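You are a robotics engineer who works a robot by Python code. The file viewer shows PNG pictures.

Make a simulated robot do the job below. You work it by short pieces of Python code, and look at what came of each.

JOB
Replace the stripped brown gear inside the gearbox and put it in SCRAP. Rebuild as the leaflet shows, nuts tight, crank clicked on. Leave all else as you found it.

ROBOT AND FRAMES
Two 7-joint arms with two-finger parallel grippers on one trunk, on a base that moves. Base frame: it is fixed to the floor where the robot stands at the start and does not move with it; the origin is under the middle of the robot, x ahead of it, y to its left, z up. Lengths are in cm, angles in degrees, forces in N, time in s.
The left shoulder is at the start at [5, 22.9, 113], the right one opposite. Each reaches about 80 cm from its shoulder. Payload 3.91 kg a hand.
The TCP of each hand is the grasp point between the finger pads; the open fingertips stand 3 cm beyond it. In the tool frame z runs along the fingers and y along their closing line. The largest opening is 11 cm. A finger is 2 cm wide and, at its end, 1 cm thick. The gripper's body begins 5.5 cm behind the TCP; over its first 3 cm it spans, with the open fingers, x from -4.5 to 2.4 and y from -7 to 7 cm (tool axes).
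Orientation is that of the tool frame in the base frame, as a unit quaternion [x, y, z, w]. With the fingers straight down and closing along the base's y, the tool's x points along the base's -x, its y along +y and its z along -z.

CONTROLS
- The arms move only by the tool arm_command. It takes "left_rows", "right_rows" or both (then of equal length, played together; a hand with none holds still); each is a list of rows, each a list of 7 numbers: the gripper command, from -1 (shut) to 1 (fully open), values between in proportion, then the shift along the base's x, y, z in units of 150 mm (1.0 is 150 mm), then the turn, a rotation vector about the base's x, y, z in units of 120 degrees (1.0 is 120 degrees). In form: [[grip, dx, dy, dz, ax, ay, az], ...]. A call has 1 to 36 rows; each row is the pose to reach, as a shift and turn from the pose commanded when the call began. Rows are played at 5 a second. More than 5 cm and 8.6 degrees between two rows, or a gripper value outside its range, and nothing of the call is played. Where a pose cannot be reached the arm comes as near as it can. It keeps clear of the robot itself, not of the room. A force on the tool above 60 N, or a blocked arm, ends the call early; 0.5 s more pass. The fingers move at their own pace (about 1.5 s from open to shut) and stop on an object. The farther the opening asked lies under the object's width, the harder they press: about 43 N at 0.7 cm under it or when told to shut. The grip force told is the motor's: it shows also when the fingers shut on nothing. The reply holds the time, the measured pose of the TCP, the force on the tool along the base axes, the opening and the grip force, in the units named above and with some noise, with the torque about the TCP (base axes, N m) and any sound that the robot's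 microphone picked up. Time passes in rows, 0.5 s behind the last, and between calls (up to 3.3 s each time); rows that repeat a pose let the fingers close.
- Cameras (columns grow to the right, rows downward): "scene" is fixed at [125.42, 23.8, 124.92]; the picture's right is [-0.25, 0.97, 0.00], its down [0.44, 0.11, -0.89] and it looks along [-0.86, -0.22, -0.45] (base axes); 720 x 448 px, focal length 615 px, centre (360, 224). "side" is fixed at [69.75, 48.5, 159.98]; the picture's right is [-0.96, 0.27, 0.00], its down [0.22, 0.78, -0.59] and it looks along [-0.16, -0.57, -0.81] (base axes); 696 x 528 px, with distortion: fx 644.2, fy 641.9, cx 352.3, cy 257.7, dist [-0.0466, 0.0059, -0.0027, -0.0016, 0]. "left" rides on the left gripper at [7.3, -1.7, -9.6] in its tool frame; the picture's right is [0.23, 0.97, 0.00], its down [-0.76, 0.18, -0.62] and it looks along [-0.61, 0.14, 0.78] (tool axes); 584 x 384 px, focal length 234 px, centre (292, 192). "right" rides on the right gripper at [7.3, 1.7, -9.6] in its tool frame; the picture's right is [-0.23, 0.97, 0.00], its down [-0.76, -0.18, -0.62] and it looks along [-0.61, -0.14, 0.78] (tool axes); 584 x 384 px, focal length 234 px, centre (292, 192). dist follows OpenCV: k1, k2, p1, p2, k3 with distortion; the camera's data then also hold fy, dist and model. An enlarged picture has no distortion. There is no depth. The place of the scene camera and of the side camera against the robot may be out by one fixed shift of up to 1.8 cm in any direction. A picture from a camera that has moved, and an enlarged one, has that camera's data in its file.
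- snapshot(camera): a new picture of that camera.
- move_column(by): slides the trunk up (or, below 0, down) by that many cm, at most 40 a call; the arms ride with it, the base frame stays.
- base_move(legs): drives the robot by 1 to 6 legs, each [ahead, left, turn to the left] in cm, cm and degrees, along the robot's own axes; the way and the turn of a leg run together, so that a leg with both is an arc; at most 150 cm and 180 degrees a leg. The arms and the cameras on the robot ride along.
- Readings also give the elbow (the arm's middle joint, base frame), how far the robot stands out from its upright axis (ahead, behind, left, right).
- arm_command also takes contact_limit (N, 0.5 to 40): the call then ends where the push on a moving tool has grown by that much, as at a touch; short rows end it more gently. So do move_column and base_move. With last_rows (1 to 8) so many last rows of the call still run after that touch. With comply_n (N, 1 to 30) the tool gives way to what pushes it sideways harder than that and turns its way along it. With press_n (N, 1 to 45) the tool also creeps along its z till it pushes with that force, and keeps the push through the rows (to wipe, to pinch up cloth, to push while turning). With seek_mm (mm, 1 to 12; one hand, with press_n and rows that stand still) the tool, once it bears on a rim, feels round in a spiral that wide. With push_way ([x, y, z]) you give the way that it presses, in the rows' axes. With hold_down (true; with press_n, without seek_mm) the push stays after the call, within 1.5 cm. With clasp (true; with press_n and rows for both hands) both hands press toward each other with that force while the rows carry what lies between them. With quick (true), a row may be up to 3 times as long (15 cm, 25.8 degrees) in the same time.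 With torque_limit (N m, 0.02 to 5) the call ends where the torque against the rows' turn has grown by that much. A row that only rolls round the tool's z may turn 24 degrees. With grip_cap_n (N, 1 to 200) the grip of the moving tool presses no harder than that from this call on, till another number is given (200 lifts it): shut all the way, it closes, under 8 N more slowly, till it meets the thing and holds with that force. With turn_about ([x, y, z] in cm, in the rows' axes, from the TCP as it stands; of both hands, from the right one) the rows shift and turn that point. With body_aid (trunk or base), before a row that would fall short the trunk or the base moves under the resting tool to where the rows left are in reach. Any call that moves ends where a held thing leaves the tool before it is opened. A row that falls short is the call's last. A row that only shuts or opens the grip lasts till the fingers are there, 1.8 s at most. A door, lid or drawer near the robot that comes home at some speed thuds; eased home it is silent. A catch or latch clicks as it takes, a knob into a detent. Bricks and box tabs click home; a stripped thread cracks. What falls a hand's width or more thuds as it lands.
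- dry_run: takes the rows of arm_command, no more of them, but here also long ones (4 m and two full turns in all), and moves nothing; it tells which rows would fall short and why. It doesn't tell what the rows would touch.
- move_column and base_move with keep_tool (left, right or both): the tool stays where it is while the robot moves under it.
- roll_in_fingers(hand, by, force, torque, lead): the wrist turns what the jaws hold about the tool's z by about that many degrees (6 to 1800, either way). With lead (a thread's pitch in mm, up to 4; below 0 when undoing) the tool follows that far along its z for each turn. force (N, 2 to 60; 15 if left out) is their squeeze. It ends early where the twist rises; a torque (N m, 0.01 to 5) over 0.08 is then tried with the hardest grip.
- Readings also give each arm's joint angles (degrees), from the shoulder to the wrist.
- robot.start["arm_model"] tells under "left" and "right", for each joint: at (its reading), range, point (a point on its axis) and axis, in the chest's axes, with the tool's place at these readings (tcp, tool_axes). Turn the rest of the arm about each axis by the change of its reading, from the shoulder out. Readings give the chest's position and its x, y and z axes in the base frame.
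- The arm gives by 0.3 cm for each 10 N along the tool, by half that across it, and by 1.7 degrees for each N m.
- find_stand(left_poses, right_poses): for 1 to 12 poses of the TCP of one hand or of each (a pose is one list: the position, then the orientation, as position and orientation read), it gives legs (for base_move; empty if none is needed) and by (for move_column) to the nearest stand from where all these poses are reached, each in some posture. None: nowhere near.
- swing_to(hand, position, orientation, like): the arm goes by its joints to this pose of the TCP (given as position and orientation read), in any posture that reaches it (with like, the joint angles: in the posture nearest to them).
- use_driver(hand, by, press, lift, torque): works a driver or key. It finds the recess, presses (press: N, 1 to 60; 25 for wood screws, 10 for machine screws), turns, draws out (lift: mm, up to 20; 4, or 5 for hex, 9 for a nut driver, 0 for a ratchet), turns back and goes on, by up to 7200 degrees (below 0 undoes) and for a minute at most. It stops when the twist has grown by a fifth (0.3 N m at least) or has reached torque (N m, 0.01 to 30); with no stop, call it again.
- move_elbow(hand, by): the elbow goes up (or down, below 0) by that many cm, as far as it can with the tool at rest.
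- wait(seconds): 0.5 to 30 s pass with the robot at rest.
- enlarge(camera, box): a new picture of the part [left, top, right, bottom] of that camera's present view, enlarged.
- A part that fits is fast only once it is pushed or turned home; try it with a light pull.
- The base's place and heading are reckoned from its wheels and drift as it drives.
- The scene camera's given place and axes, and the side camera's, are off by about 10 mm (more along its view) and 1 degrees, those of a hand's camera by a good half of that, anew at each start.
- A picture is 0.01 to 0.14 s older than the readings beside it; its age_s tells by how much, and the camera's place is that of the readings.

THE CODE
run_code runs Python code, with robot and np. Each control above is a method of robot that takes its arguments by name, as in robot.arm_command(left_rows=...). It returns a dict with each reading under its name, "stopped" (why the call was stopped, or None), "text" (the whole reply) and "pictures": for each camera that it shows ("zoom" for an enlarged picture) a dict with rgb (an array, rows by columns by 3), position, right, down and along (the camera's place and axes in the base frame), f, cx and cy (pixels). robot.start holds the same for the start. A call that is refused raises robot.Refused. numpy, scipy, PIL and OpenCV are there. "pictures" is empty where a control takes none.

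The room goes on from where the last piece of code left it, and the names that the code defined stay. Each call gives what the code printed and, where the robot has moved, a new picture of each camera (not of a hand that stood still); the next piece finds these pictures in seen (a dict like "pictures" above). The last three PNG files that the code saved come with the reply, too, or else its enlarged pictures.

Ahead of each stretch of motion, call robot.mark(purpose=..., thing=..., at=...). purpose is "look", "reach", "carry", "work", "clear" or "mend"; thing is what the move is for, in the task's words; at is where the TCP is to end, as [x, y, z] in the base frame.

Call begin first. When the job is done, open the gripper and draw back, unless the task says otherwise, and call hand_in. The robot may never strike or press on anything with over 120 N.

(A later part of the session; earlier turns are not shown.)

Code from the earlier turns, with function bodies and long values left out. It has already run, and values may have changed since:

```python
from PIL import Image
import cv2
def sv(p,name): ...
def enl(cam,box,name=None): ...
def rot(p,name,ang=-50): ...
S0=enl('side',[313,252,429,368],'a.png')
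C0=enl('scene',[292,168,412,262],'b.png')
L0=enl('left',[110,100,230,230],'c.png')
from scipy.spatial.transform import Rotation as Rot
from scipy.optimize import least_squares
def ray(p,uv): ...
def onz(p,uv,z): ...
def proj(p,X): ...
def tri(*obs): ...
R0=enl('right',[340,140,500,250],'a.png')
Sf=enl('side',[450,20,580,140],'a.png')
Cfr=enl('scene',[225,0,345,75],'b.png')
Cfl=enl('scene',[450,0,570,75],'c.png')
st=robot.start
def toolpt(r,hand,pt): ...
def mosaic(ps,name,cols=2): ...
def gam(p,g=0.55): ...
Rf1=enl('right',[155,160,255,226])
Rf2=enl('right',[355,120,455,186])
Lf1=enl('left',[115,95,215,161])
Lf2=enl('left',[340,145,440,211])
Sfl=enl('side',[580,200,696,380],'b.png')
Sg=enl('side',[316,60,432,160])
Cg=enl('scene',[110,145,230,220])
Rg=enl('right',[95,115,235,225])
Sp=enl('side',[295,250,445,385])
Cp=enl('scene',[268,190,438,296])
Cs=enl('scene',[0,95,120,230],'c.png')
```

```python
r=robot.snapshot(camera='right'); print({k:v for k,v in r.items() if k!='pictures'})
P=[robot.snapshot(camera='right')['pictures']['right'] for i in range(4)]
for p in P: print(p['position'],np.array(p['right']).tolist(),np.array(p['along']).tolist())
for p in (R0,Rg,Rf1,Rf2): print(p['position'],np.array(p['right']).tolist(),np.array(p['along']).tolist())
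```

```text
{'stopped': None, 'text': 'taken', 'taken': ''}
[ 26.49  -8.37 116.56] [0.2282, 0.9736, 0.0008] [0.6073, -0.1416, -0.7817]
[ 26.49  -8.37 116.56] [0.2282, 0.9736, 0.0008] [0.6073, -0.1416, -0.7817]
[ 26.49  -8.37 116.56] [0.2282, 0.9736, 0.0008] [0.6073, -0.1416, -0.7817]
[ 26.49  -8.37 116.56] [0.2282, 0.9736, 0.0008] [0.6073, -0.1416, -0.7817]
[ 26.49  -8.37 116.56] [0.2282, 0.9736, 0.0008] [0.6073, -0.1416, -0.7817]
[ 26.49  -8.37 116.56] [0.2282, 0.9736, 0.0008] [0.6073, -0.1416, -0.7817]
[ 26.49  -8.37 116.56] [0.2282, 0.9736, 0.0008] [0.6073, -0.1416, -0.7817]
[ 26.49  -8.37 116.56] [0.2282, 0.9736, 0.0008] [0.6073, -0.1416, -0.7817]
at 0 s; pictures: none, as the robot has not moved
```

```python
def axes(p): 
    M=np.stack([p['right'],p['down'],p['along']],1).astype(float); u,_,vt=np.linalg.svd(M); return u@vt
def hpose(r,h): return np.array(r[h+'_position'],float),Rot.from_quat(r[h+'_orientation']).as_matrix()
STOPS={'s0':robot.start}
TC={}
for h in('right','left'):
    t,R=hpose(st,h); p=st['pictures'][h]
    TC[h]=(R.T@(p['position']-t),R.T@axes(p)); print(TC[h])
OBS=[]  # (cam, stop, picture, kind, name, uv, sigma_px)
def ob(cam,stop,p,name,uv,s=1.5): OBS.append((cam,stop,{k:v for k,v in p.items() if k!='rgb'},'w',name,np.array(uv,float),s))
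def obf(cam,stop,p,hand,sx,sy,uv,s=2.5): OBS.append((cam,stop,{k:v for k,v in p.items() if k!='rgb'},'f',(hand,sx,sy),np.array(uv,float),s))
def obt(cam,stop,p,hand,name,uv,s=1.5): OBS.append((cam,stop,{k:v for k,v in p.items() if k!='rgb'},'t',(hand,name),np.array(uv,float),s))
obf('right','s0',Rf1,'right',1,-1,(319,80),4);obf('right','s0',Rf1,'right',-1,-1,(388,212),4)
obf('right','s0',Rf2,'right',1,1,(197,103),4);obf('right','s0',Rf2,'right',-1,1,(192,266),4)
obf('left','s0',Lf1,'left',1,-1,(373,100),4);obf('left','s0',Lf1,'left',-1,-1,(383,296),4)
obf('left','s0',Lf2,'left',1,1,(249,78),4);obf('left','s0',Lf2,'left',-1,1,(163,229),4)
obf('scene','s0',Cfr,'right',-1,-1,(163,340));obf('scene','s0',Cfr,'right',1,-1,(184,330));obf('scene','s0',Cfr,'right',-1,1,(568,369))
obf('scene','s0',Cfl,'left',-1,-1,(107,380));obf('scene','s0',Cfl,'left',-1,1,(593,413))
obf('side','s0',Sf,'right',-1,-1,(158,243));obf('side','s0',Sf,'right',1,-1,(215,234));obf('side','s0',Sf,'right',-1,1,(301,481),4)
obf('side','s0',Sfl,'left',-1,-1,(304,182),3);obf('side','s0',Sfl,'left',-1,1,(463,448),4)
for n,a,b in (('nA',(195,71),(154,205)),('nB',(547,131),(410,91)),('nC',(312,368),(542,243)),('pl1',(252,249),(345,286)),('pl2',(430,280),(470,223))):
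    ob('side','s0',S0,n,a); ob('scene','s0',C0,n,b)
ob('left','s0',L0,'nC',(329,341));ob('left','s0',L0,'pl2',(278,247));ob('left','s0',L0,'pl1',(241,305))
ob('right','s0',R0,'nA',(203,326))
ob('side','s0',Sg,'spare',(461,329));ob('scene','s0',Cg,'spare',(382,151));ob('right','s0',Rg,'spare',(372,163))
ob('side','s0',Sg,'bcorner',(627,487),3);ob('scene','s0',Cg,'bcorner',(671,176),3);ob('right','s0',Rg,'bcorner',(498,45),2)
# yellow stripe corners
ob('side','s0',Sp,'y1',(517,397));ob('side','s0',Sp,'y2',(532,399));ob('side','s0',Sp,'y3',(541,246));ob('side','s0',Sp,'y4',(556,247))
ob('scene','s0',Cp,'y1',(600,187));ob('scene','s0',Cp,'y2',(609,183))
ob('left','s0',L0,'y1',(389,195));ob('left','s0',L0,'y2',(393,188))
ob('right','s0',R0,'y1',(447,96));ob('right','s0',R0,'y2',(454,86));ob('right','s0',R0,'y4',(337,58),2)
# plate top corners
ob('side','s0',Sp,'cFL',(100,410),3);ob('scene','s0',Cp,'cFL',(400,392),3)
ob('side','s0',Sp,'cNL',(522,486),3);ob('scene','s0',Cp,'cNL',(692,216),3);ob('left','s0',L0,'cNL',(448,216),3);ob('right','s0',R0,'cNL',(514,97),3)
ob('scene','s0',Cp,'cFR',(28,217),3);ob('right','s0',R0,'cFR',(72,259),3);ob('side','s0',Sp,'cFR',(198,42),3)
ob('side','s0',Sp,'cNR',(582,104),3);ob('left','s0',L0,'cNR',(157,39),3)
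# bars (top corners, near end)
ob('side','s0',Sg,'bar1a',(274,161));ob('right','s0',Rg,'bar1a',(224,263))
ob('side','s0',Sg,'bar1b',(67,152));ob('right','s0',Rg,'bar1b',(261,364))
ob('side','s0',Sg,'bar2a',(283,49));ob('right','s0',Rg,'bar2a',(94,252))
ob('side','s0',Sg,'bar2b',(83,40));ob('right','s0',Rg,'bar2b',(144,356))
CAL={c:np.zeros(6) for c in('scene','side','right','left')}
PT={};TP={};FG=np.array([0.92,0.05,3.0]);DS={}
SAMEZ=[('nA','nB','nC'),('pl1','pl2'),('y1','y2','y4'),('cFL','cNL','cFR','cNR'),('bar1a','bar1b','bar2a','bar2b')]
def hp2(stop,h,ds):
    t,R=hpose(STOPS[stop],h); d=ds.get((stop,h))
    if d is not None: t=t+d[:3]; R=Rot.from_rotvec(np.radians(d[3:])).as_matrix()@R
    return t,R
def campose(cam,stop,p,cal,ds):
    if cam in('scene','side'): t,R=np.array(p['position'],float),axes(p)
    else:
        th,Rh=hp2(stop,cam,ds); t=th+Rh@TC[cam][0]; R=Rh@TC[cam][1]
    c=cal[cam]; return t+R@c[:3],R@Rot.from_rotvec(np.radians(c[3:])).as_matrix()
def fix(cam,stop,p):
    t,R=campose(cam,stop,p,CAL,DS); q=dict(p); q['position']=t;q['right']=R[:,0];q['down']=R[:,1];q['along']=R[:,2]; return q
def BA(verbose=True):
    global FG
    wn=sorted({o[4] for o in OBS if o[3]=='w'}); tn=sorted({o[4] for o in OBS if o[3]=='t'})
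    sn=sorted({(o[1],o[0]) for o in OBS if o[0] in('right','left')}|{(o[1],o[4][0]) for o in OBS if o[3]!='w'})
    for n in wn:
        if n not in PT:
            oo=[(fix(o[0],o[1],o[2]),o[5]) for o in OBS if o[3]=='w' and o[4]==n]
            PT[n]=tri(*oo)[0] if len(oo)>1 else onz(*oo[0],86)
    for n in tn: TP.setdefault(n,np.zeros(3))
    cams=list(CAL)
    x0=np.concatenate([CAL[c] for c in cams]+[FG]+[PT[n] for n in wn]+[TP[n] for n in tn]+[DS.get(s,np.zeros(6)) for s in sn])
    def un(x):
        cal={c:x[6*i:6*i+6] for i,c in enumerate(cams)};k=24;fg=x[k:k+3];k+=3
        pt={n:x[k+3*i:k+3*i+3] for i,n in enumerate(wn)};k+=3*len(wn)
        tp={n:x[k+3*i:k+3*i+3] for i,n in enumerate(tn)};k+=3*len(tn)
        ds={s:x[k+6*i:k+6*i+6] for i,s in enumerate(sn)}
        return cal,fg,pt,tp,ds
    P0={n:PT[n].copy() for n in wn}
    def res(x,raw=False):
        cal,fg,pt,tp,ds=un(x);out=[];cache={};hc={}
        for cam,stop,p,kind,name,uv,s in OBS:
            key=(cam,stop if cam in('right','left') else 0)
            if key not in cache: cache[key]=campose(cam,stop,p,cal,ds)
            t,R=cache[key]
            if kind=='w': X=pt[name]
            else:
                if (stop,name[0]) not in hc: hc[(stop,name[0])]=hp2(stop,name[0],ds)
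                th,Rh=hc[(stop,name[0])]
                if kind=='f':
                    w=STOPS[stop][name[0]+'_width']; X=th+Rh@np.array([name[1]*fg[0],name[2]*(w/2+fg[1]),fg[2]])
                else: X=th+Rh@tp[name]
            Y=R.T@(X-t); e=np.array([p['cx']+p['f']*Y[0]/Y[2],p['cy']+p['f']*Y[1]/Y[2]])-uv
            out.append(e if raw else e/s)
        if raw: return out
        for c in cams: out.append(cal[c]/(np.array([1,1,1.5,1,1,1]) if c in('scene','side') else np.array([.5,.5,.5,.6,.6,.6])))
        out.append((fg-[0.92,0.05,3.0])/[0.1,0.1,0.06])
        for s in sn: out.append(ds[s]/[.03,.03,.03,.08,.08,.08])
        for n in wn: out.append((pt[n]-P0[n])/30)
        for n in tn: out.append(tp[n]/50)
        for g in SAMEZ:
            g=[n for n in g if n in pt]
            if len(g)>1: z=np.array([pt[n][2] for n in g]); out.append((z-z.mean())/0.02)
        return np.concatenate(out)
    sol=least_squares(res,x0,loss='soft_l1',f_scale=2,max_nfev=40)
    cal,FG,pt,tp,ds=un(sol.x);CAL.update(cal);PT.update(pt);TP.update(tp);DS.update(ds)
    cov=np.linalg.inv(sol.jac.T@sol.jac);sd=un(np.sqrt(np.diag(cov)))
    if verbose:
        for c in cams: print(c,CAL[c],'+-',sd[0][c])
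        print('FG',FG,'cost',round(sol.cost,1),len(OBS))
        for n in wn: print(n,PT[n],sd[2][n])
        for n in tn: print(n,TP[n],sd[3][n])
        for o,e in zip(OBS,res(sol.x,True)):
            if np.linalg.norm(e)>2*o[6]: print('  big',o[0],o[1],o[4],e)
BA()
```

```text
(array([ 7.33,  1.75, -9.69]), array([[-0.23, -0.76, -0.61],
       [ 0.97, -0.18, -0.14],
       [-0.  , -0.63,  0.78]]))
(array([ 7.27, -1.69, -9.6 ]), array([[ 0.23, -0.76, -0.61],
       [ 0.97,  0.18,  0.14],
       [-0.  , -0.62,  0.78]]))
scene [ 0.21  0.49  0.57 -0.05  0.82 -0.65] +- [0.32 0.4  0.23 0.25 0.19 0.11]
side [ 0.09  0.32  0.49 -0.1   0.2  -0.15] +- [0.33 0.26 0.24 0.16 0.23 0.18]
right [-0.37 -0.63 -0.26 -0.   -0.06 -0.26] +- [0.06 0.08 0.09 0.26 0.17 0.15]
left [ 0.38  0.16  1.3  -0.32  0.44 -0.48] +- [0.06 0.08 0.09 0.29 0.19 0.17]
FG [0.96 0.08 2.99] cost 13.3 68
bar1a [ 43.85 -38.03  85.54] [0.12 0.18 0.16]
bar1b [ 50.45 -40.32  85.54] [0.13 0.19 0.16]
bar2a [ 41.9  -43.68  85.54] [0.13 0.2  0.16]
bar2b [ 48.49 -45.98  85.54] [0.13 0.21 0.16]
bcorner [ 37.   -21.31  84.41] [0.11 0.11 0.13]
cFL [64.76  9.87 85.05] [0.15 0.12 0.13]
cFR [57.86 -3.87 85.05] [0.14 0.12 0.13]
cNL [52.09 16.28 85.05] [0.14 0.09 0.13]
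cNR [45.1   2.55 85.05] [0.13 0.13 0.13]
nA [58.25  1.15 90.38] [0.1  0.09 0.11]
nB [48.99  5.89 90.38] [0.11 0.07 0.11]
nC [57.7  11.57 90.38] [0.11 0.08 0.11]
pl1 [57.96  6.35 88.54] [0.11 0.09 0.12]
pl2 [53.33  8.7  88.54] [0.11 0.08 0.12]
spare [ 40.35 -28.31  85.68] [0.11 0.11 0.11]
y1 [51.23 13.19 85.17] [0.11 0.08 0.11]
y2 [50.77 13.4  85.16] [0.11 0.08 0.11]
y3 [48.72  8.2  85.82] [ 7.27 13.98 25.53]
y4 [48.05  8.05 85.17] [0.11 0.09 0.11]
at 0 s; pictures: none, as the robot has not moved
```

```python
from PIL import ImageDraw
def ortho(p,c,z,half=8,sc=50,grid=True,g=1.0,hy=None):
    # top view: up = +x, left = +y
    hy=hy or half
    nx=int(2*half*sc); ny=int(2*hy*sc)
    xs=c[0]+half-(np.arange(nx)+.5)/sc; ys=c[1]+hy-(np.arange(ny)+.5)/sc
    X,Y=np.meshgrid(xs,ys,indexing='ij')
    uv=proj(p,np.stack([X,Y,np.full_like(X,z)],-1)).astype(np.float32)
    im=cv2.remap(p['rgb'],uv[...,0],uv[...,1],cv2.INTER_CUBIC)
    if g!=1: im=gam(im,g)
    if grid:
        I=Image.fromarray(im);d=ImageDraw.Draw(I,'RGBA');step=1 if sc>=30 else 5
        for x in range(int(np.ceil(xs[-1]/step))*step,int(xs[0])+1,step):
            v=(c[0]+half-x)*sc; d.line([(0,v),(ny,v)],fill=(255,255,255,60)); d.text((2,v),str(x),fill=(255,255,0,255))
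        for y in range(int(np.ceil(ys[-1]/step))*step,int(np.floor(ys[0]))+1,step):
            u=(c[1]+hy-y)*sc; d.line([(u,0),(u,nx)],fill=(255,255,255,60)); d.text((u+2,2),str(y),fill=(255,255,0,255))
        im=np.array(I)
    return im
G=(PT['nA']+PT['nB']+PT['nC'])/3; print(G)
S0f=fix('side','s0',S0);C0f=fix('scene','s0',C0)
# crank points
cp={'armtop near L':((317,191),(376,156)),'armtop near R':((381,197),(415,141)),'sock bot L':((314,217),(373,211)),'sock bot R':((377,226),(418,190)),'knobtop':((372,50),(299,40))}
for k,(a,b) in cp.items(): print(k,*tri((S0f,a),(C0f,b)))
Image.fromarray(ortho(S0f,G,88.54)).save('a.png')
Sall=enl('side',[0,0,696,528]); Sallf=fix('side','s0',Sall)
Image.fromarray(ortho(Sallf,(60,-20),84.4,half=35,sc=10,hy=55)).save('b.png')
Call=fix('scene','s0',st['pictures']['scene'])
print('leaflet', onz(Sallf,(95,479),84),onz(Sallf,(266,226),84))
print('scrap',[onz(fix('scene','s0',Cs),u,84.4) for u in((72,158),(210,122))],[onz(Sallf,u,84.4) for u in((375,8),(416,9))])
Rall=fix('right','s0',st['pictures']['right'])
Image.fromarray(ortho(Rall,(60,-40),84.4,half=35,sc=10,hy=55)).save('c.png')
```

```text
[54.98  6.2  90.38]
armtop near L [56.19  6.75 91.57] [0.06, 0.06]
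armtop near R [54.49  7.37 91.37] [0.0, 0.0]
sock bot L [56.21  6.65 89.97] [0.01, 0.01]
sock bot R [54.58  7.47 89.98] [0.03, 0.03]
knobtop [53.81  3.94 93.63] [0.04, 0.04]
leaflet [92.71 19.37 84.  ] [ 65.88 -13.04  84.  ]
scrap [array([ 32.99, -64.23,  84.4 ]), array([ 25.29, -61.04,  84.4 ])] [array([ 32.72, -64.27,  84.4 ]), array([ 24.53, -61.68,  84.4 ])]
at 0 s; pictures: a.png, b.png, c.png
```

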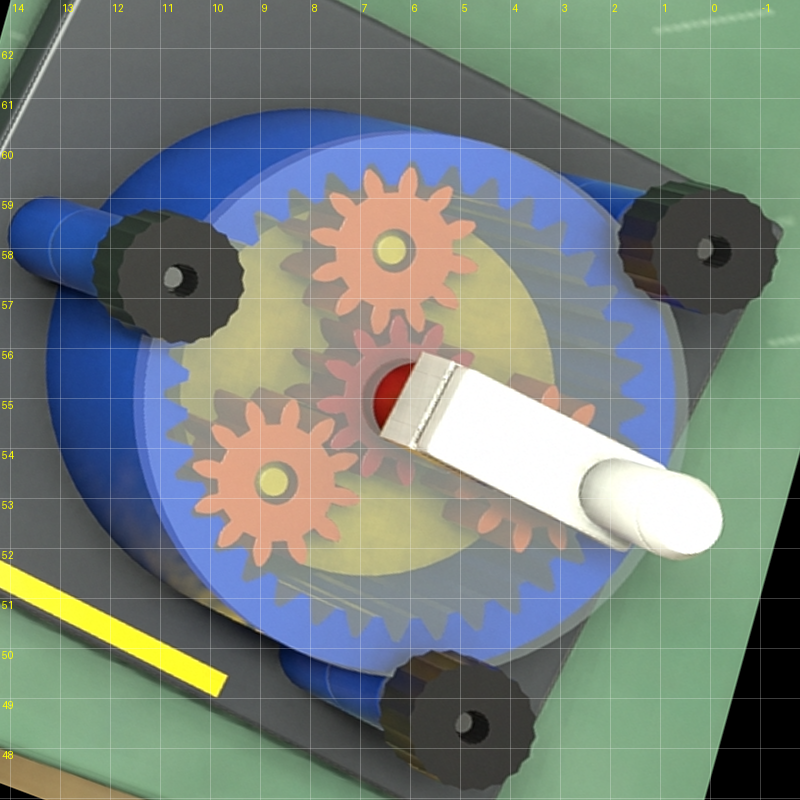

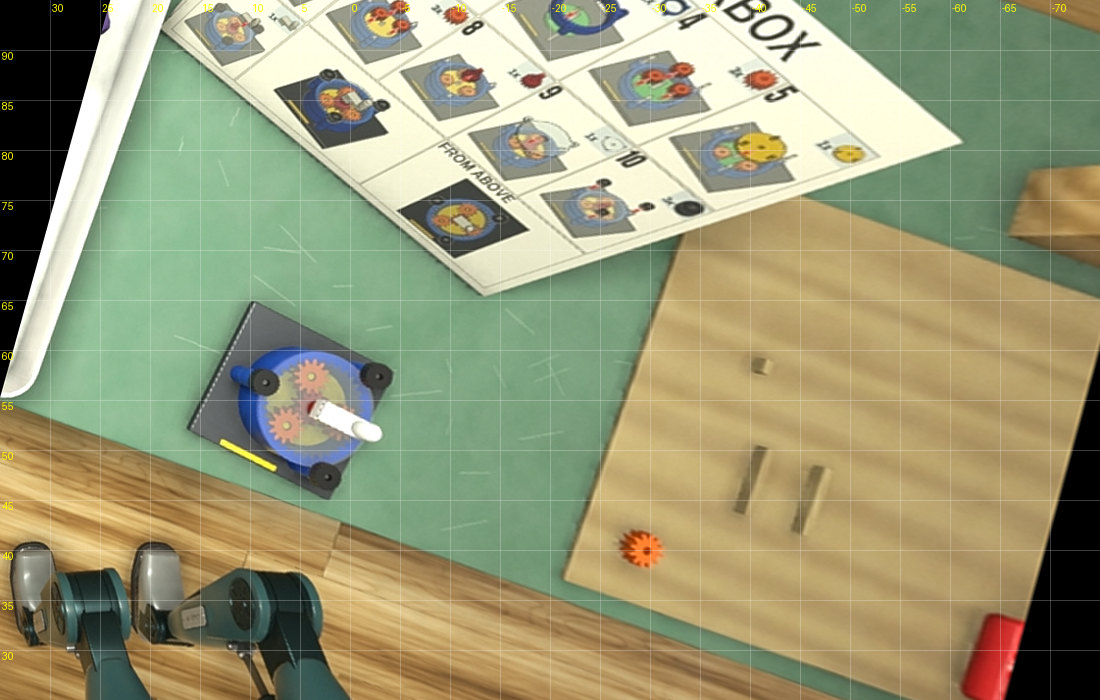

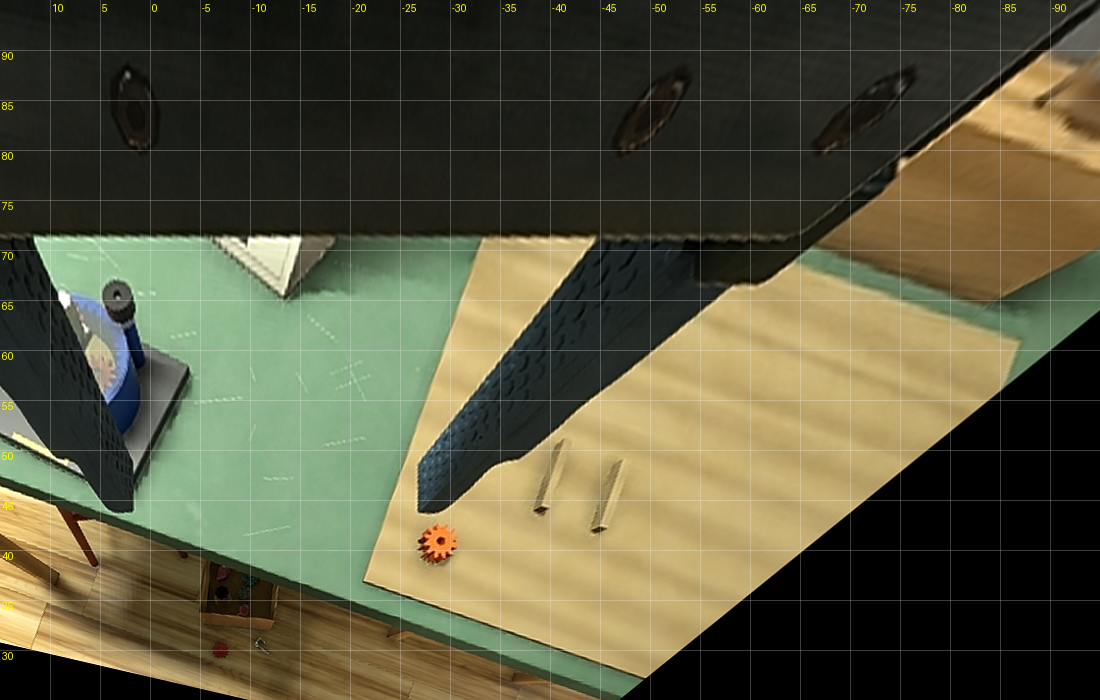

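```python
def circ(c,r,z,n=72,a0=0,a1=360):
    a=np.radians(np.linspace(a0,a1,n+1)); return np.stack([c[0]+r*np.cos(a),c[1]+r*np.sin(a),np.full_like(a,z)],1)
def over(p,curves,k=2,g=1.0,crop=None):
    im=cv2.resize(gam(p,g) if g!=1 else p['rgb'],None,fx=k,fy=k,interpolation=cv2.INTER_CUBIC)
    cols=[(255,0,0),(0,255,0),(255,255,0),(0,255,255),(255,0,255),(255,255,255)]
    for i,c in enumerate(curves):
        uv=(proj(p,c)+0.5)*k-0.5
        cv2.polylines(im,[np.round(uv*16).astype(np.int32)],False,cols[i%6],1,cv2.LINE_AA,4)
    if crop: im=im[crop[1]*k:crop[3]*k,crop[0]*k:crop[2]*k]
    return im
cv=[]
for n in('nA','nB','nC'):
    c=PT[n]; cv+=[circ(c,1.2,90.38),circ(c,1.2,89.2),circ(c,.75,88.7),circ(c,.75,86.9),circ(c,.75,85.1),circ(c,.3,90.38)]
cv+=[circ(G,5.4,88.7),circ(G,5.4,89.0),circ(G,5.4,85.1),circ(G,4.25,88.7),circ(PT['pl1'],1.75,88.54),circ(PT['pl2'],1.75,88.54)]
Image.fromarray(over(C0f,cv,g=.7)).save('a.png');Image.fromarray(over(S0f,cv,g=.8)).save('b.png')
Sb=enl('side',[230,60,346,148],'c.png')
```

```text
at 0 s; pictures: a.png, b.png, c.png
```

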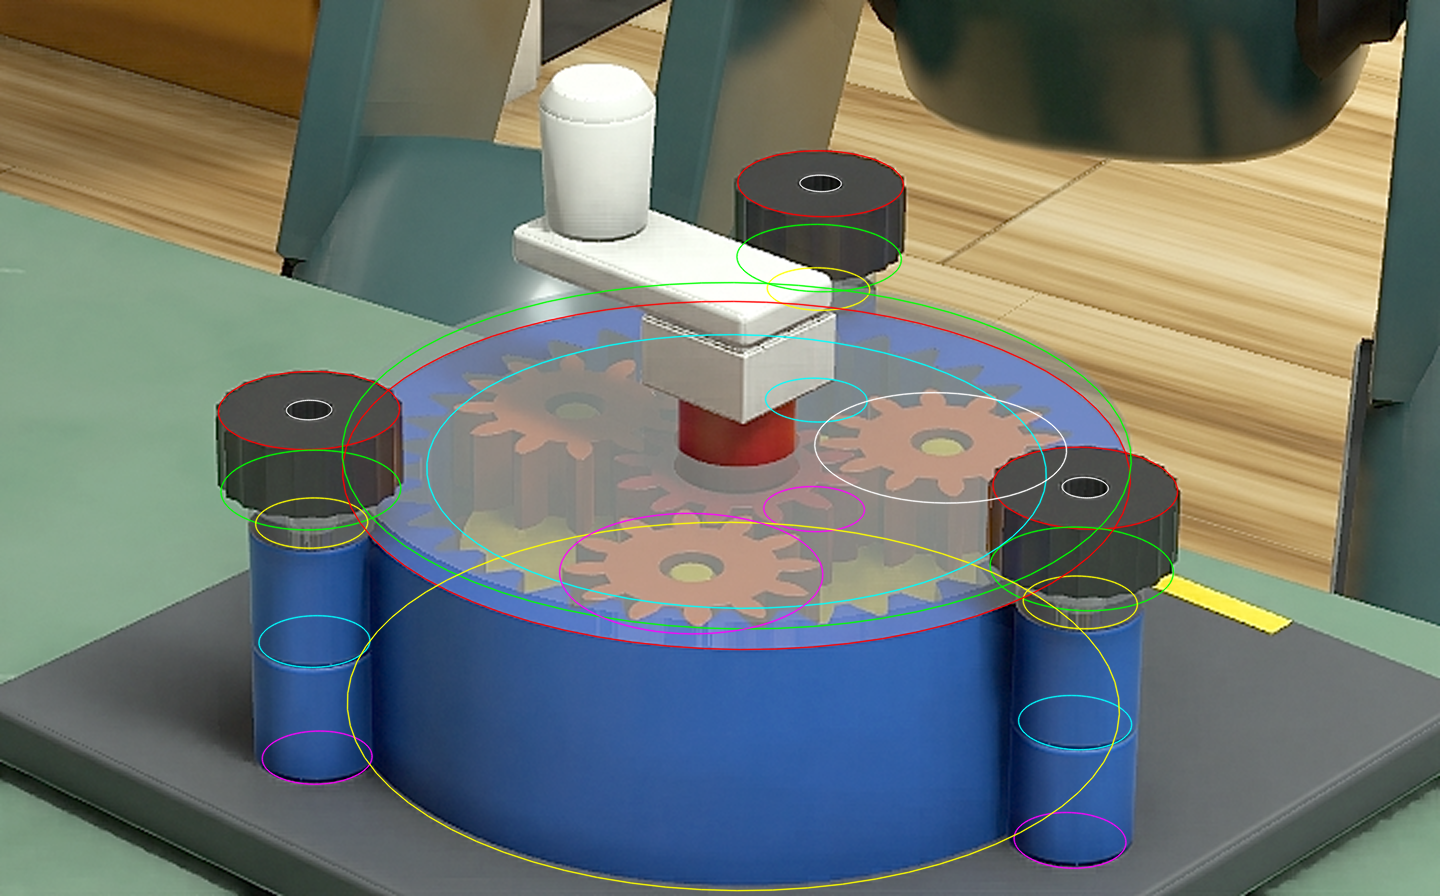

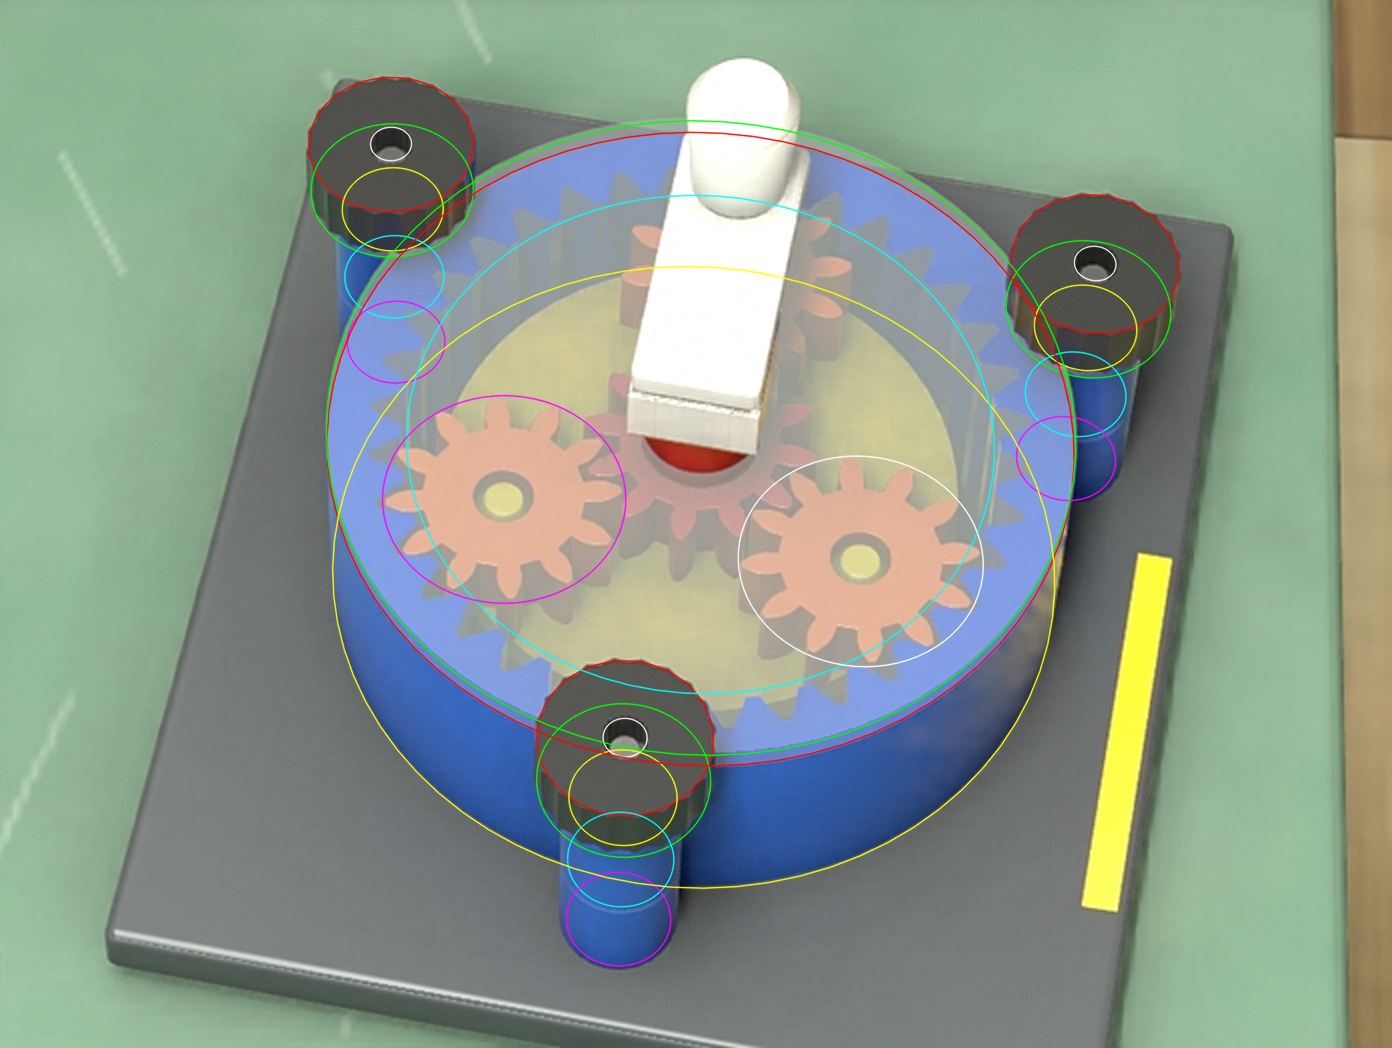

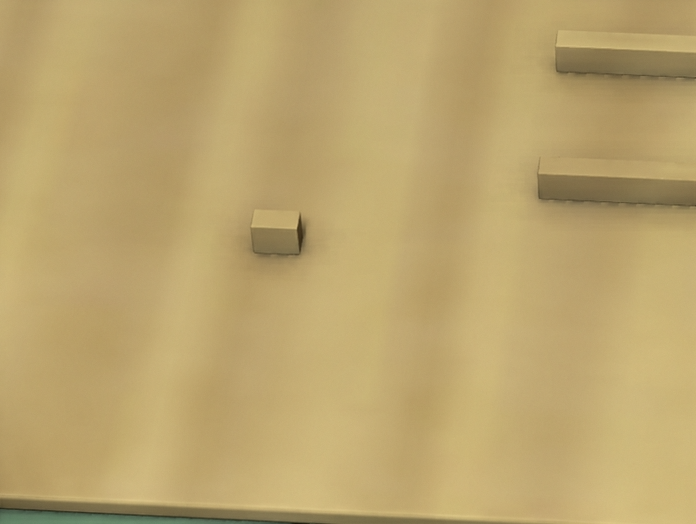

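```python
DOWN=Rot.from_quat([0,1,0,0])
def ori(yaw,tilt=0): return Rot.from_euler('z',yaw,degrees=True)*DOWN*Rot.from_euler('y',tilt,degrees=True)
def yawof(R): 
    y=R.apply([0,1,0]); return np.degrees(np.arctan2(-y[0],y[1]))
CMD={h:dict(p=np.array(st[h+'_position'],float),R=DOWN,w=11.0) for h in('right','left')}
CMD['right']['yaw']=0.;CMD['left']['yaw']=0.
LAST={'r':st}
def gw(w): return float(np.clip(2*w/11-1,-1,1))
def mkrows(wps,h='right',v=4.0,wv=7.5,rr=3.0,acc=1.3,hold=0,wspan=None,w=None,vend=None):
    # wps: list of (pos,yaw); v cm per row; returns rows
    c=CMD[h]; P=[np.r_[c['p'],c['yaw']]]+[np.r_[p,y] for p,y in wps]
    P=[np.array(p,float) for p in P]
    pts=[P[0]]
    for i in range(1,len(P)-1):
        a,b,d=P[i-1],P[i],P[i+1]
        la=np.linalg.norm((b-a)[:3]);ld=np.linalg.norm((d-b)[:3]); r_=rr[i-1] if hasattr(rr,'__len__') else rr
        fa=min(r_/max(la,1e-6),.5);fd=min(r_/max(ld,1e-6),.5)
        A=b+(a-b)*fa;D=b+(d-b)*fd
        for t in np.linspace(0,1,9): pts.append((1-t)**2*A+2*t*(1-t)*b+t*t*D)
    pts.append(P[-1]);pts=np.array(pts)
    dl=np.maximum(np.linalg.norm(np.diff(pts[:,:3],axis=0),axis=1),np.abs(np.diff(pts[:,3]))*v/wv)
    s=np.r_[0,np.cumsum(dl)];L=s[-1]
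    n=1
    while True:
        k=np.arange(n); sp=np.minimum(np.minimum((k+1)*acc,(n-k)*(vend or acc)),v)
        if sp.sum()>=L-1e-9: break
        n+=1
    ss=np.cumsum(sp)*L/sp.sum()
    Q=np.stack([np.interp(ss,s,pts[:,j]) for j in range(4)],1)
    Q=np.vstack([Q]+[Q[-1:]]*hold)
    w1=c['w'] if w is None else w; a,b=wspan or (0,0.6)
    rows=[]
    for i,q in enumerate(Q):
        f=np.clip(((i+1)/n-a)/max(b-a,1e-6),0,1); ww=c['w']+(w1-c['w'])*f
        rv=(ori(q[3])*c['R'].inv()).as_rotvec(degrees=True)
        rows.append([gw(ww),*((q[:3]-c['p'])/15),*(rv/120)])
    return [[float(x) for x in r] for r in rows],Q[-1],w1
def show(r,h='right'):
    R=Rot.from_quat(r[h+'_orientation']); z=R.apply([0,0,1])
    print('t',r.get('time_s'),'pos',r[h+'_position'],'yaw %.1f'%yawof(R),'lean',np.degrees(z[:2]),'w',r[h+'_width'],'gf',r[h+'_grasp_force'],'F',r[h+'_wrist_force'],'T',r[h+'_torque'],'j7',r[h+'_joint angles'][-1],'| stop:',r['stopped'])
    known=('time_s','left_','right_','trunk','robot x','stands','chest')
    for l in r['text'].split('\n'):
        if not l.startswith(known) or 'mean' in l: print('   >',l)
def sync(r,h='right',w=None):
    c=CMD[h]; c['p']=np.array(r[h+'_position'],float); c['R']=Rot.from_quat(r[h+'_orientation'])
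    y=yawof(c['R']); c['yaw']=c['yaw']+((y-c['yaw']+180)%360-180)
    if w is not None: c['w']=w
def go(wps,h='right',opts={},**k):
    rows,q,w1=mkrows(wps,h,**k)
    r=robot.arm_command(**{h+'_rows':rows},**opts); LAST['r']=r
    c=CMD[h]; c['w']=w1
    if r['stopped'] or 'press_n' in opts or 'comply_n' in opts: c['yaw']=q[3]; sync(r,h)
    else: c['p']=q[:3].copy();c['yaw']=q[3];c['R']=ori(q[3])
    show(r,h); print('   cmd',c['p'],round(c['yaw'],1),'rows',len(rows))
    return r
def dry(wps,h='right',**k):
    rows,q,w1=mkrows(wps,h,**k); r=robot.dry_run(**{h+'_rows':rows}); print(len(rows),r['text'])
def grip(w,h='right',n=1,**opts):
    r=robot.arm_command(**{h+'_rows':[[gw(w),0,0,0,0,0,0]]*n},**opts); CMD[h]['w']=w; LAST['r']=r; show(r,h); return r
dry([((55,6.2,101),63.2),((55,6.2,93.1),63.2)],w=4)
dry([((55,6.2,101),-116.8),((55,6.2,93.1),-116.8)],w=4)
Sbf=fix('side','s0',Sb);Csf=fix('scene','s0',Cs)
print(tri((Sbf,(251,227)),(Csf,(107,383))),tri((Sbf,(299,228)),(Csf,(135,371))),onz(Sbf,(252,253),84.4),onz(Sbf,(298,254),84.4))
for u in((251,227),(299,228),(254,209),(300,211)): print(onz(Sbf,u,85.45))
```

```text
13 right hand would fall short: row 9, 10, 11, 12, 13 (row 9: joint 7 at its end (1 is at the shoulder); short by 0.6 cm and 2.0 degrees; another posture of the arm reaches the last pose; with body_aid the robot looks for a place from which the rows are in reach)
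20 every row is in reach
(array([ 59.18, -40.22,  85.45]), [0.03, 0.03]) (array([ 57.82, -39.88,  85.43]), [0.0, 0.0]) [ 59.23 -40.37  84.4 ] [ 57.93 -39.96  84.4 ]
[ 59.18 -40.26  85.45]
[ 57.83 -39.84  85.45]
[ 58.94 -41.03  85.45]
[ 57.64 -40.58  85.45]
at 0 s; pictures: scene, side
```

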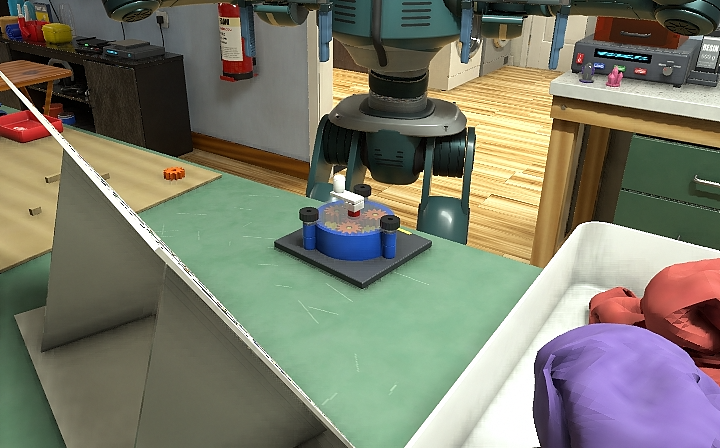

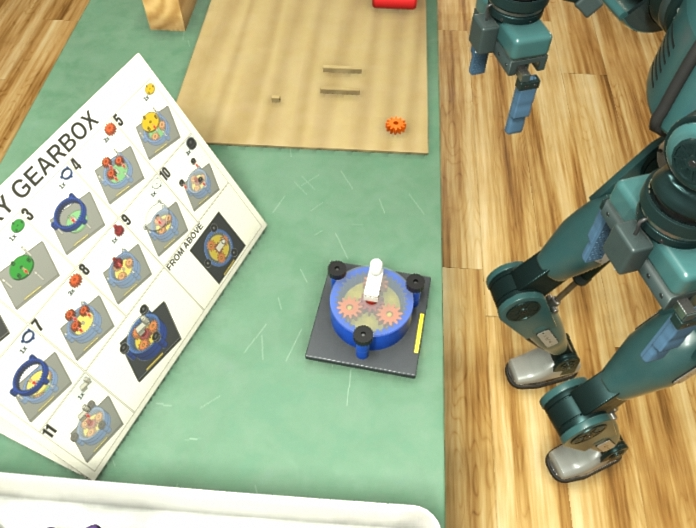

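```python
robot.mark(purpose='reach',thing='crank',at=[55,6.2,93.15])
r=go([((54.98,6.2,98.0),-116.8)],w=3.8,hold=1)
STOPS['s1']=r
R1=enl('right',[170,60,420,250],'a.png')
C1=enl('scene',[292,135,412,235],'b.png')
```

```text
t 4.0 pos [54.91, 6.3, 98.01] yaw -116.5 lean [-0.26 -0.02] w 3.83 gf 0.1 F [0.7, -0.1, 0.2] T [0.02, 0.01, 0.02] j7 -10.7 | stop: None
   > right joints allow a turn about the tool's z of: [180.0, -160.0]
   cmd [54.98  6.2  98.  ] -116.8 rows 19
at 4 s; pictures: scene, right, side, a.png, b.png
```

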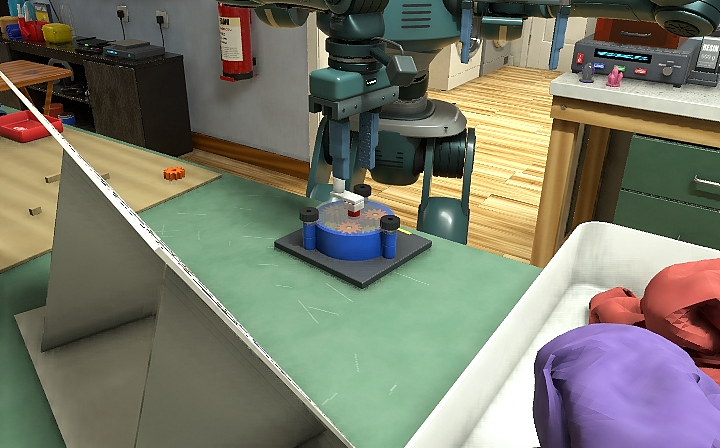

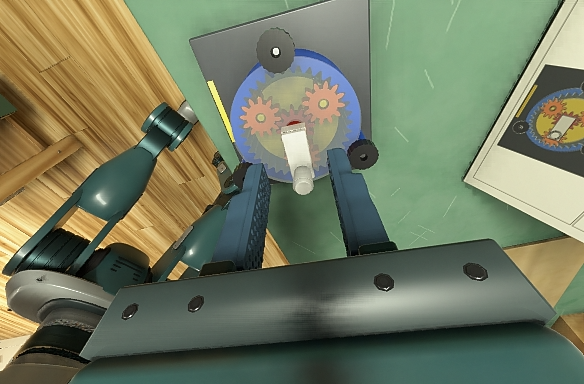

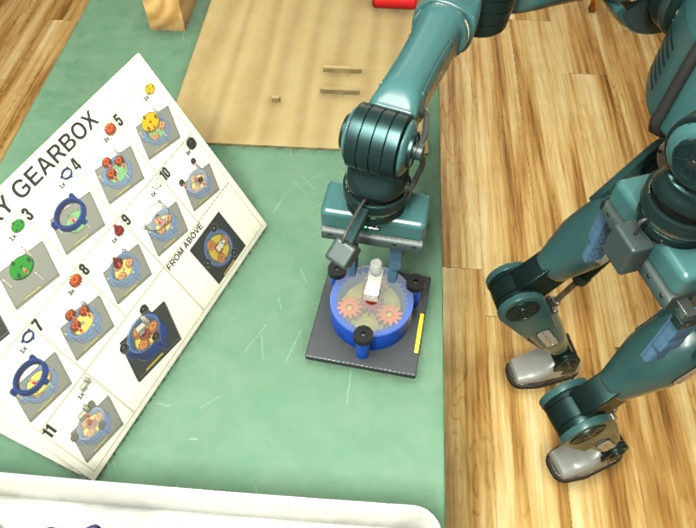

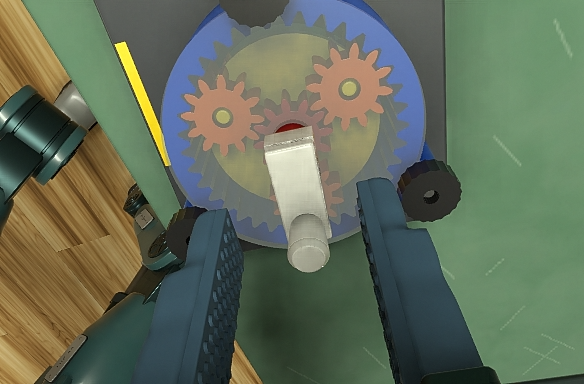

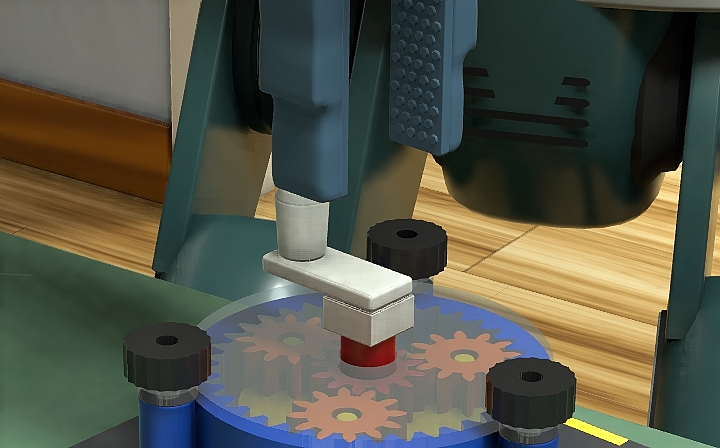

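```python
R1a=enl('right',[180,15,330,145]); R1b=enl('right',[235,125,385,205])
S1=enl('side',[313,222,429,310]); C1b=enl('scene',[300,125,420,200])
def marks(p,pts,k=2,g=.7):
    im=cv2.resize(gam(p,g),None,fx=k,fy=k,interpolation=cv2.INTER_CUBIC)
    for X in pts:
        u,v=(proj(p,X)+.5)*k-.5
        if abs(u)<5000 and abs(v)<5000: cv2.drawMarker(im,(int(round(u)),int(round(v))),(255,0,255),cv2.MARKER_CROSS,9,1)
    return im
def fpts(stop,h='right'):
    t,R=hp2(stop,h,DS);w=STOPS[stop][h+'_width']
    return [t+R@np.array([sx*FG[0],sy*(w/2+FG[1]),FG[2]]) for sx in(-1,1) for sy in(-1,1)]
allp=[PT[n] for n in PT]+fpts('s1')
Image.fromarray(marks(fix('right','s1',R1a),allp)).save('a.png')
Image.fromarray(marks(fix('right','s1',R1b),allp)).save('b.png')
mosaic([marks(fix('side','s1',S1),allp,1),marks(fix('scene','s1',C1b),allp,1)],'c.png')
for c,p in (('right',R1b),('side',S1),('scene',C1b)): print(c,[proj(fix(c,'s1',p),X).round(1).tolist() for X in fpts('s1')])
```

```text
right [[141.6, 277.7], [372.9, 235.0], [108.1, 184.8], [357.3, 134.7]]
side [[468.0, 282.0], [277.5, 252.0], [453.4, 357.9], [260.3, 327.0]]
scene [[358.0, 241.2], [234.0, 293.1], [426.2, 263.8], [302.8, 317.3]]
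at 4 s; pictures: a.png, b.png, c.png
```

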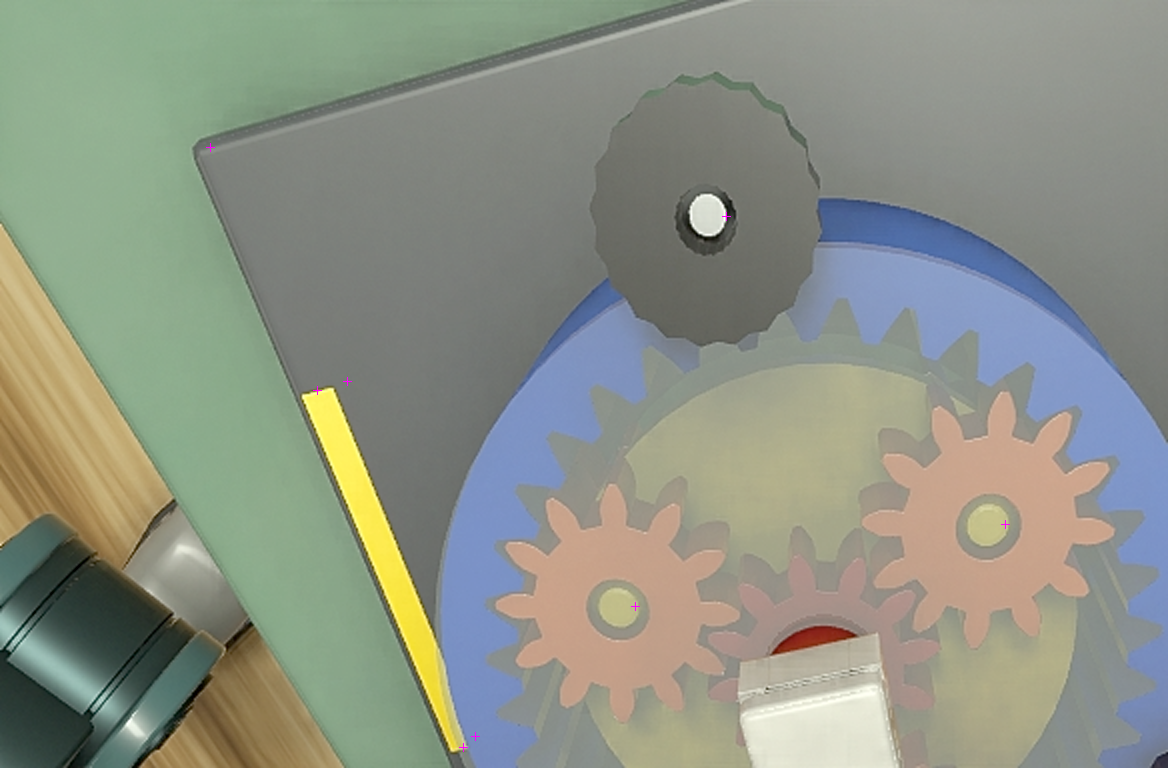

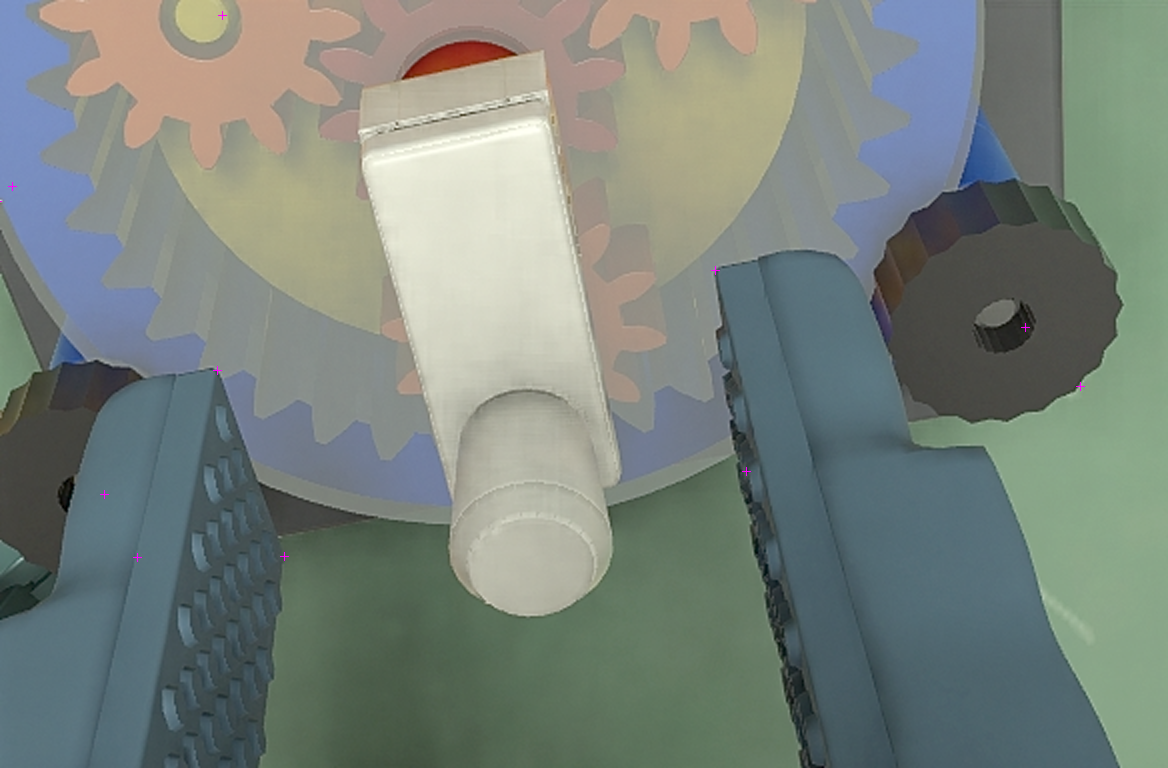

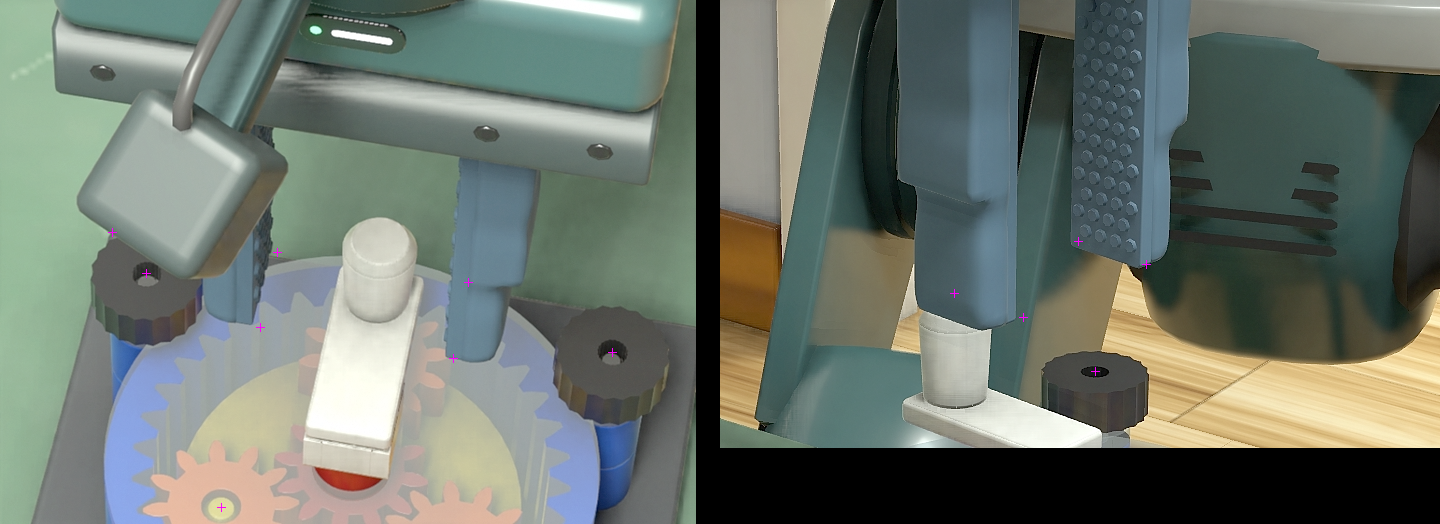

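```python
def h2(u,v): return ((u-.5)/2,(v-.5)/2)
for n,u in (('nC',(706,219)),('pl1',(989,526)),('pl2',(617,607)),('y1',(333,387)),('y2',(302,395)),('y4',(452,752))): ob('right','s1',R1a,n,h2(*u),1.0)
ob('right','s1',R1a,'cNL',h2(201,149),3); ob('right','s1',R1b,'nA',h2(1004,326),1.0)
obf('right','s1',R1b,'right',1,-1,h2(217,369),2);obf('right','s1',R1b,'right',1,1,h2(716,269),2);obf('right','s1',R1b,'right',-1,-1,h2(283,556),3)
obf('side','s1',S1,'right',1,1,(252,324),1.2);obf('side','s1',S1,'right',1,-1,(446,357),1.2)
obf('scene','s1',C1b,'right',-1,-1,(351,243),1.5);obf('scene','s1',C1b,'right',1,-1,(421,266),1.5);obf('scene','s1',C1b,'right',1,1,(296,318),2)
OBS[:]=[o for o in OBS if o[4]!='y3']; PT.pop('y3')
BA()
G=(PT['nA']+PT['nB']+PT['nC'])/3; print('G',G,DS)
R1bf=fix('right','s1',R1b);S0f=fix('side','s0',S0);C0f=fix('scene','s0',C0)
print(tri((R1bf,h2(361,88)),(S0f,(377,226)),(C0f,(418,190))),tri((R1bf,h2(543,51)),(S0f,(314,217)),(C0f,(373,211))),tri((R1bf,h2(531,565)),(C0f,(299,41))))
print([ (k,LAST['r'][k]) for k in LAST['r'] if 'chest' in k or 'trunk' in k or 'elbow' in k])
```

```text
scene [ 0.58  0.57  0.85  0.05  0.65 -0.79] +- [0.18 0.22 0.18 0.15 0.12 0.08]
side [ 0.09  0.4   0.68 -0.09  0.29 -0.41] +- [0.2  0.17 0.16 0.11 0.14 0.1 ]
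right [-0.41 -0.58 -0.25  0.15  0.09 -0.3 ] +- [0.04 0.06 0.07 0.14 0.1  0.11]
left [ 0.34  0.2   1.3  -0.14  0.6  -0.45] +- [0.05 0.06 0.07 0.19 0.15 0.16]
FG [0.96 0.08 2.99] cost 18.7 83
bar1a [ 43.83 -37.89  85.52] [0.09 0.13 0.15]
bar1b [ 50.43 -40.13  85.51] [0.09 0.14 0.15]
bar2a [ 41.9  -43.53  85.51] [0.09 0.15 0.15]
bar2b [ 48.49 -45.79  85.51] [0.1  0.16 0.15]
bcorner [ 36.96 -21.23  84.42] [0.08 0.09 0.12]
cFL [64.59 10.   85.06] [0.1  0.08 0.09]
cFR [57.74 -3.74 85.06] [0.1  0.09 0.09]
cNL [51.96 16.34 85.06] [0.07 0.06 0.09]
cNR [44.99  2.63 85.06] [0.1  0.11 0.09]
nA [58.13  1.28 90.37] [0.04 0.04 0.08]
nB [48.87  5.96 90.38] [0.06 0.05 0.08]
nC [57.54 11.67 90.38] [0.04 0.04 0.08]
pl1 [57.83  6.46 88.54] [0.04 0.04 0.08]
pl2 [53.18  8.81 88.55] [0.04 0.04 0.08]
spare [ 40.32 -28.2   85.68] [0.07 0.08 0.11]
y1 [51.07 13.25 85.21] [0.05 0.04 0.08]
y2 [50.61 13.47 85.2 ] [0.05 0.04 0.08]
y4 [47.91  8.11 85.21] [0.05 0.05 0.08]
  big scene s0 ('right', -1, -1) [-5.97  0.81]
G [54.85  6.3  90.38] {('s0', 'left'): array([-0.01, -0.01,  0.01,  0.  ,  0.  ,  0.  ]), ('s0', 'right'): array([-0.01,  0.02, -0.01, -0.01,  0.01,  0.03]), ('s1', 'right'): array([ 0.02, -0.01, -0.01, -0.03, -0.03, -0.02])}
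(array([54.44,  7.56, 89.98]), [0.01, 0.04, 0.03]) (array([56.07,  6.74, 89.97]), [0.02, 0.01, 0.01]) (array([53.66,  3.99, 93.61]), [0.0, 0.0])
[('left_elbow', [23.42, 47.99, 113.87]), ('right_elbow', [35.07, -16.42, 116.05]), ('trunk travel left (down, up)', [-35.0, 15.3]), ('chest position', [-0.01, -0.01, 112.68]), ('chest axes', [[1.0, 0.0, 0.0], [0.0, 1.0, -0.0002], [0.0, 0.0002, 1.0]])]
at 4 s; pictures: none, as the robot has not moved
```

```python
CMD['right']['p']=CMD['right']['p']+np.array([-0.04,0.06,0])
robot.mark(purpose='reach',thing='crank',at=[54.85,6.3,93.15])
r=go([((54.85,6.3,93.15),-116.8)],v=2,acc=.8,opts=dict(contact_limit=8))
r=grip(0,grip_cap_n=35)
STOPS['s2']=r
R2=enl('right',[220,110,380,230],'a.png');C2=enl('scene',[292,160,412,235],'b.png')
```

```text
t 6.5 pos [54.78, 6.26, 93.19] yaw -116.4 lean [-0.1  -0.06] w 3.83 gf 0.1 F [-0.1, -0.4, 0.5] T [0.01, -0.01, 0.0] j7 -10.0 | stop: None
   > right joints allow a turn about the tool's z of: [180.0, -160.0]
   cmd [54.85  6.3  93.15] -116.8 rows 5
t 7.7 pos [54.78, 6.25, 93.17] yaw -117.0 lean [-0.14 -0.22] w 1.78 gf 32.2 F [0.5, 0.4, -0.2] T [-0.04, 0.0, -0.03] j7 -9.5 | stop: None
   > left_mean force: [0.11, 0.26, -0.21]
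   > right_mean force: [0.02, -0.21, -0.25]
   > right joints allow a turn about the tool's z of: [180.0, -160.0]
at 8 s; pictures: scene, right, side, a.png, b.png
```

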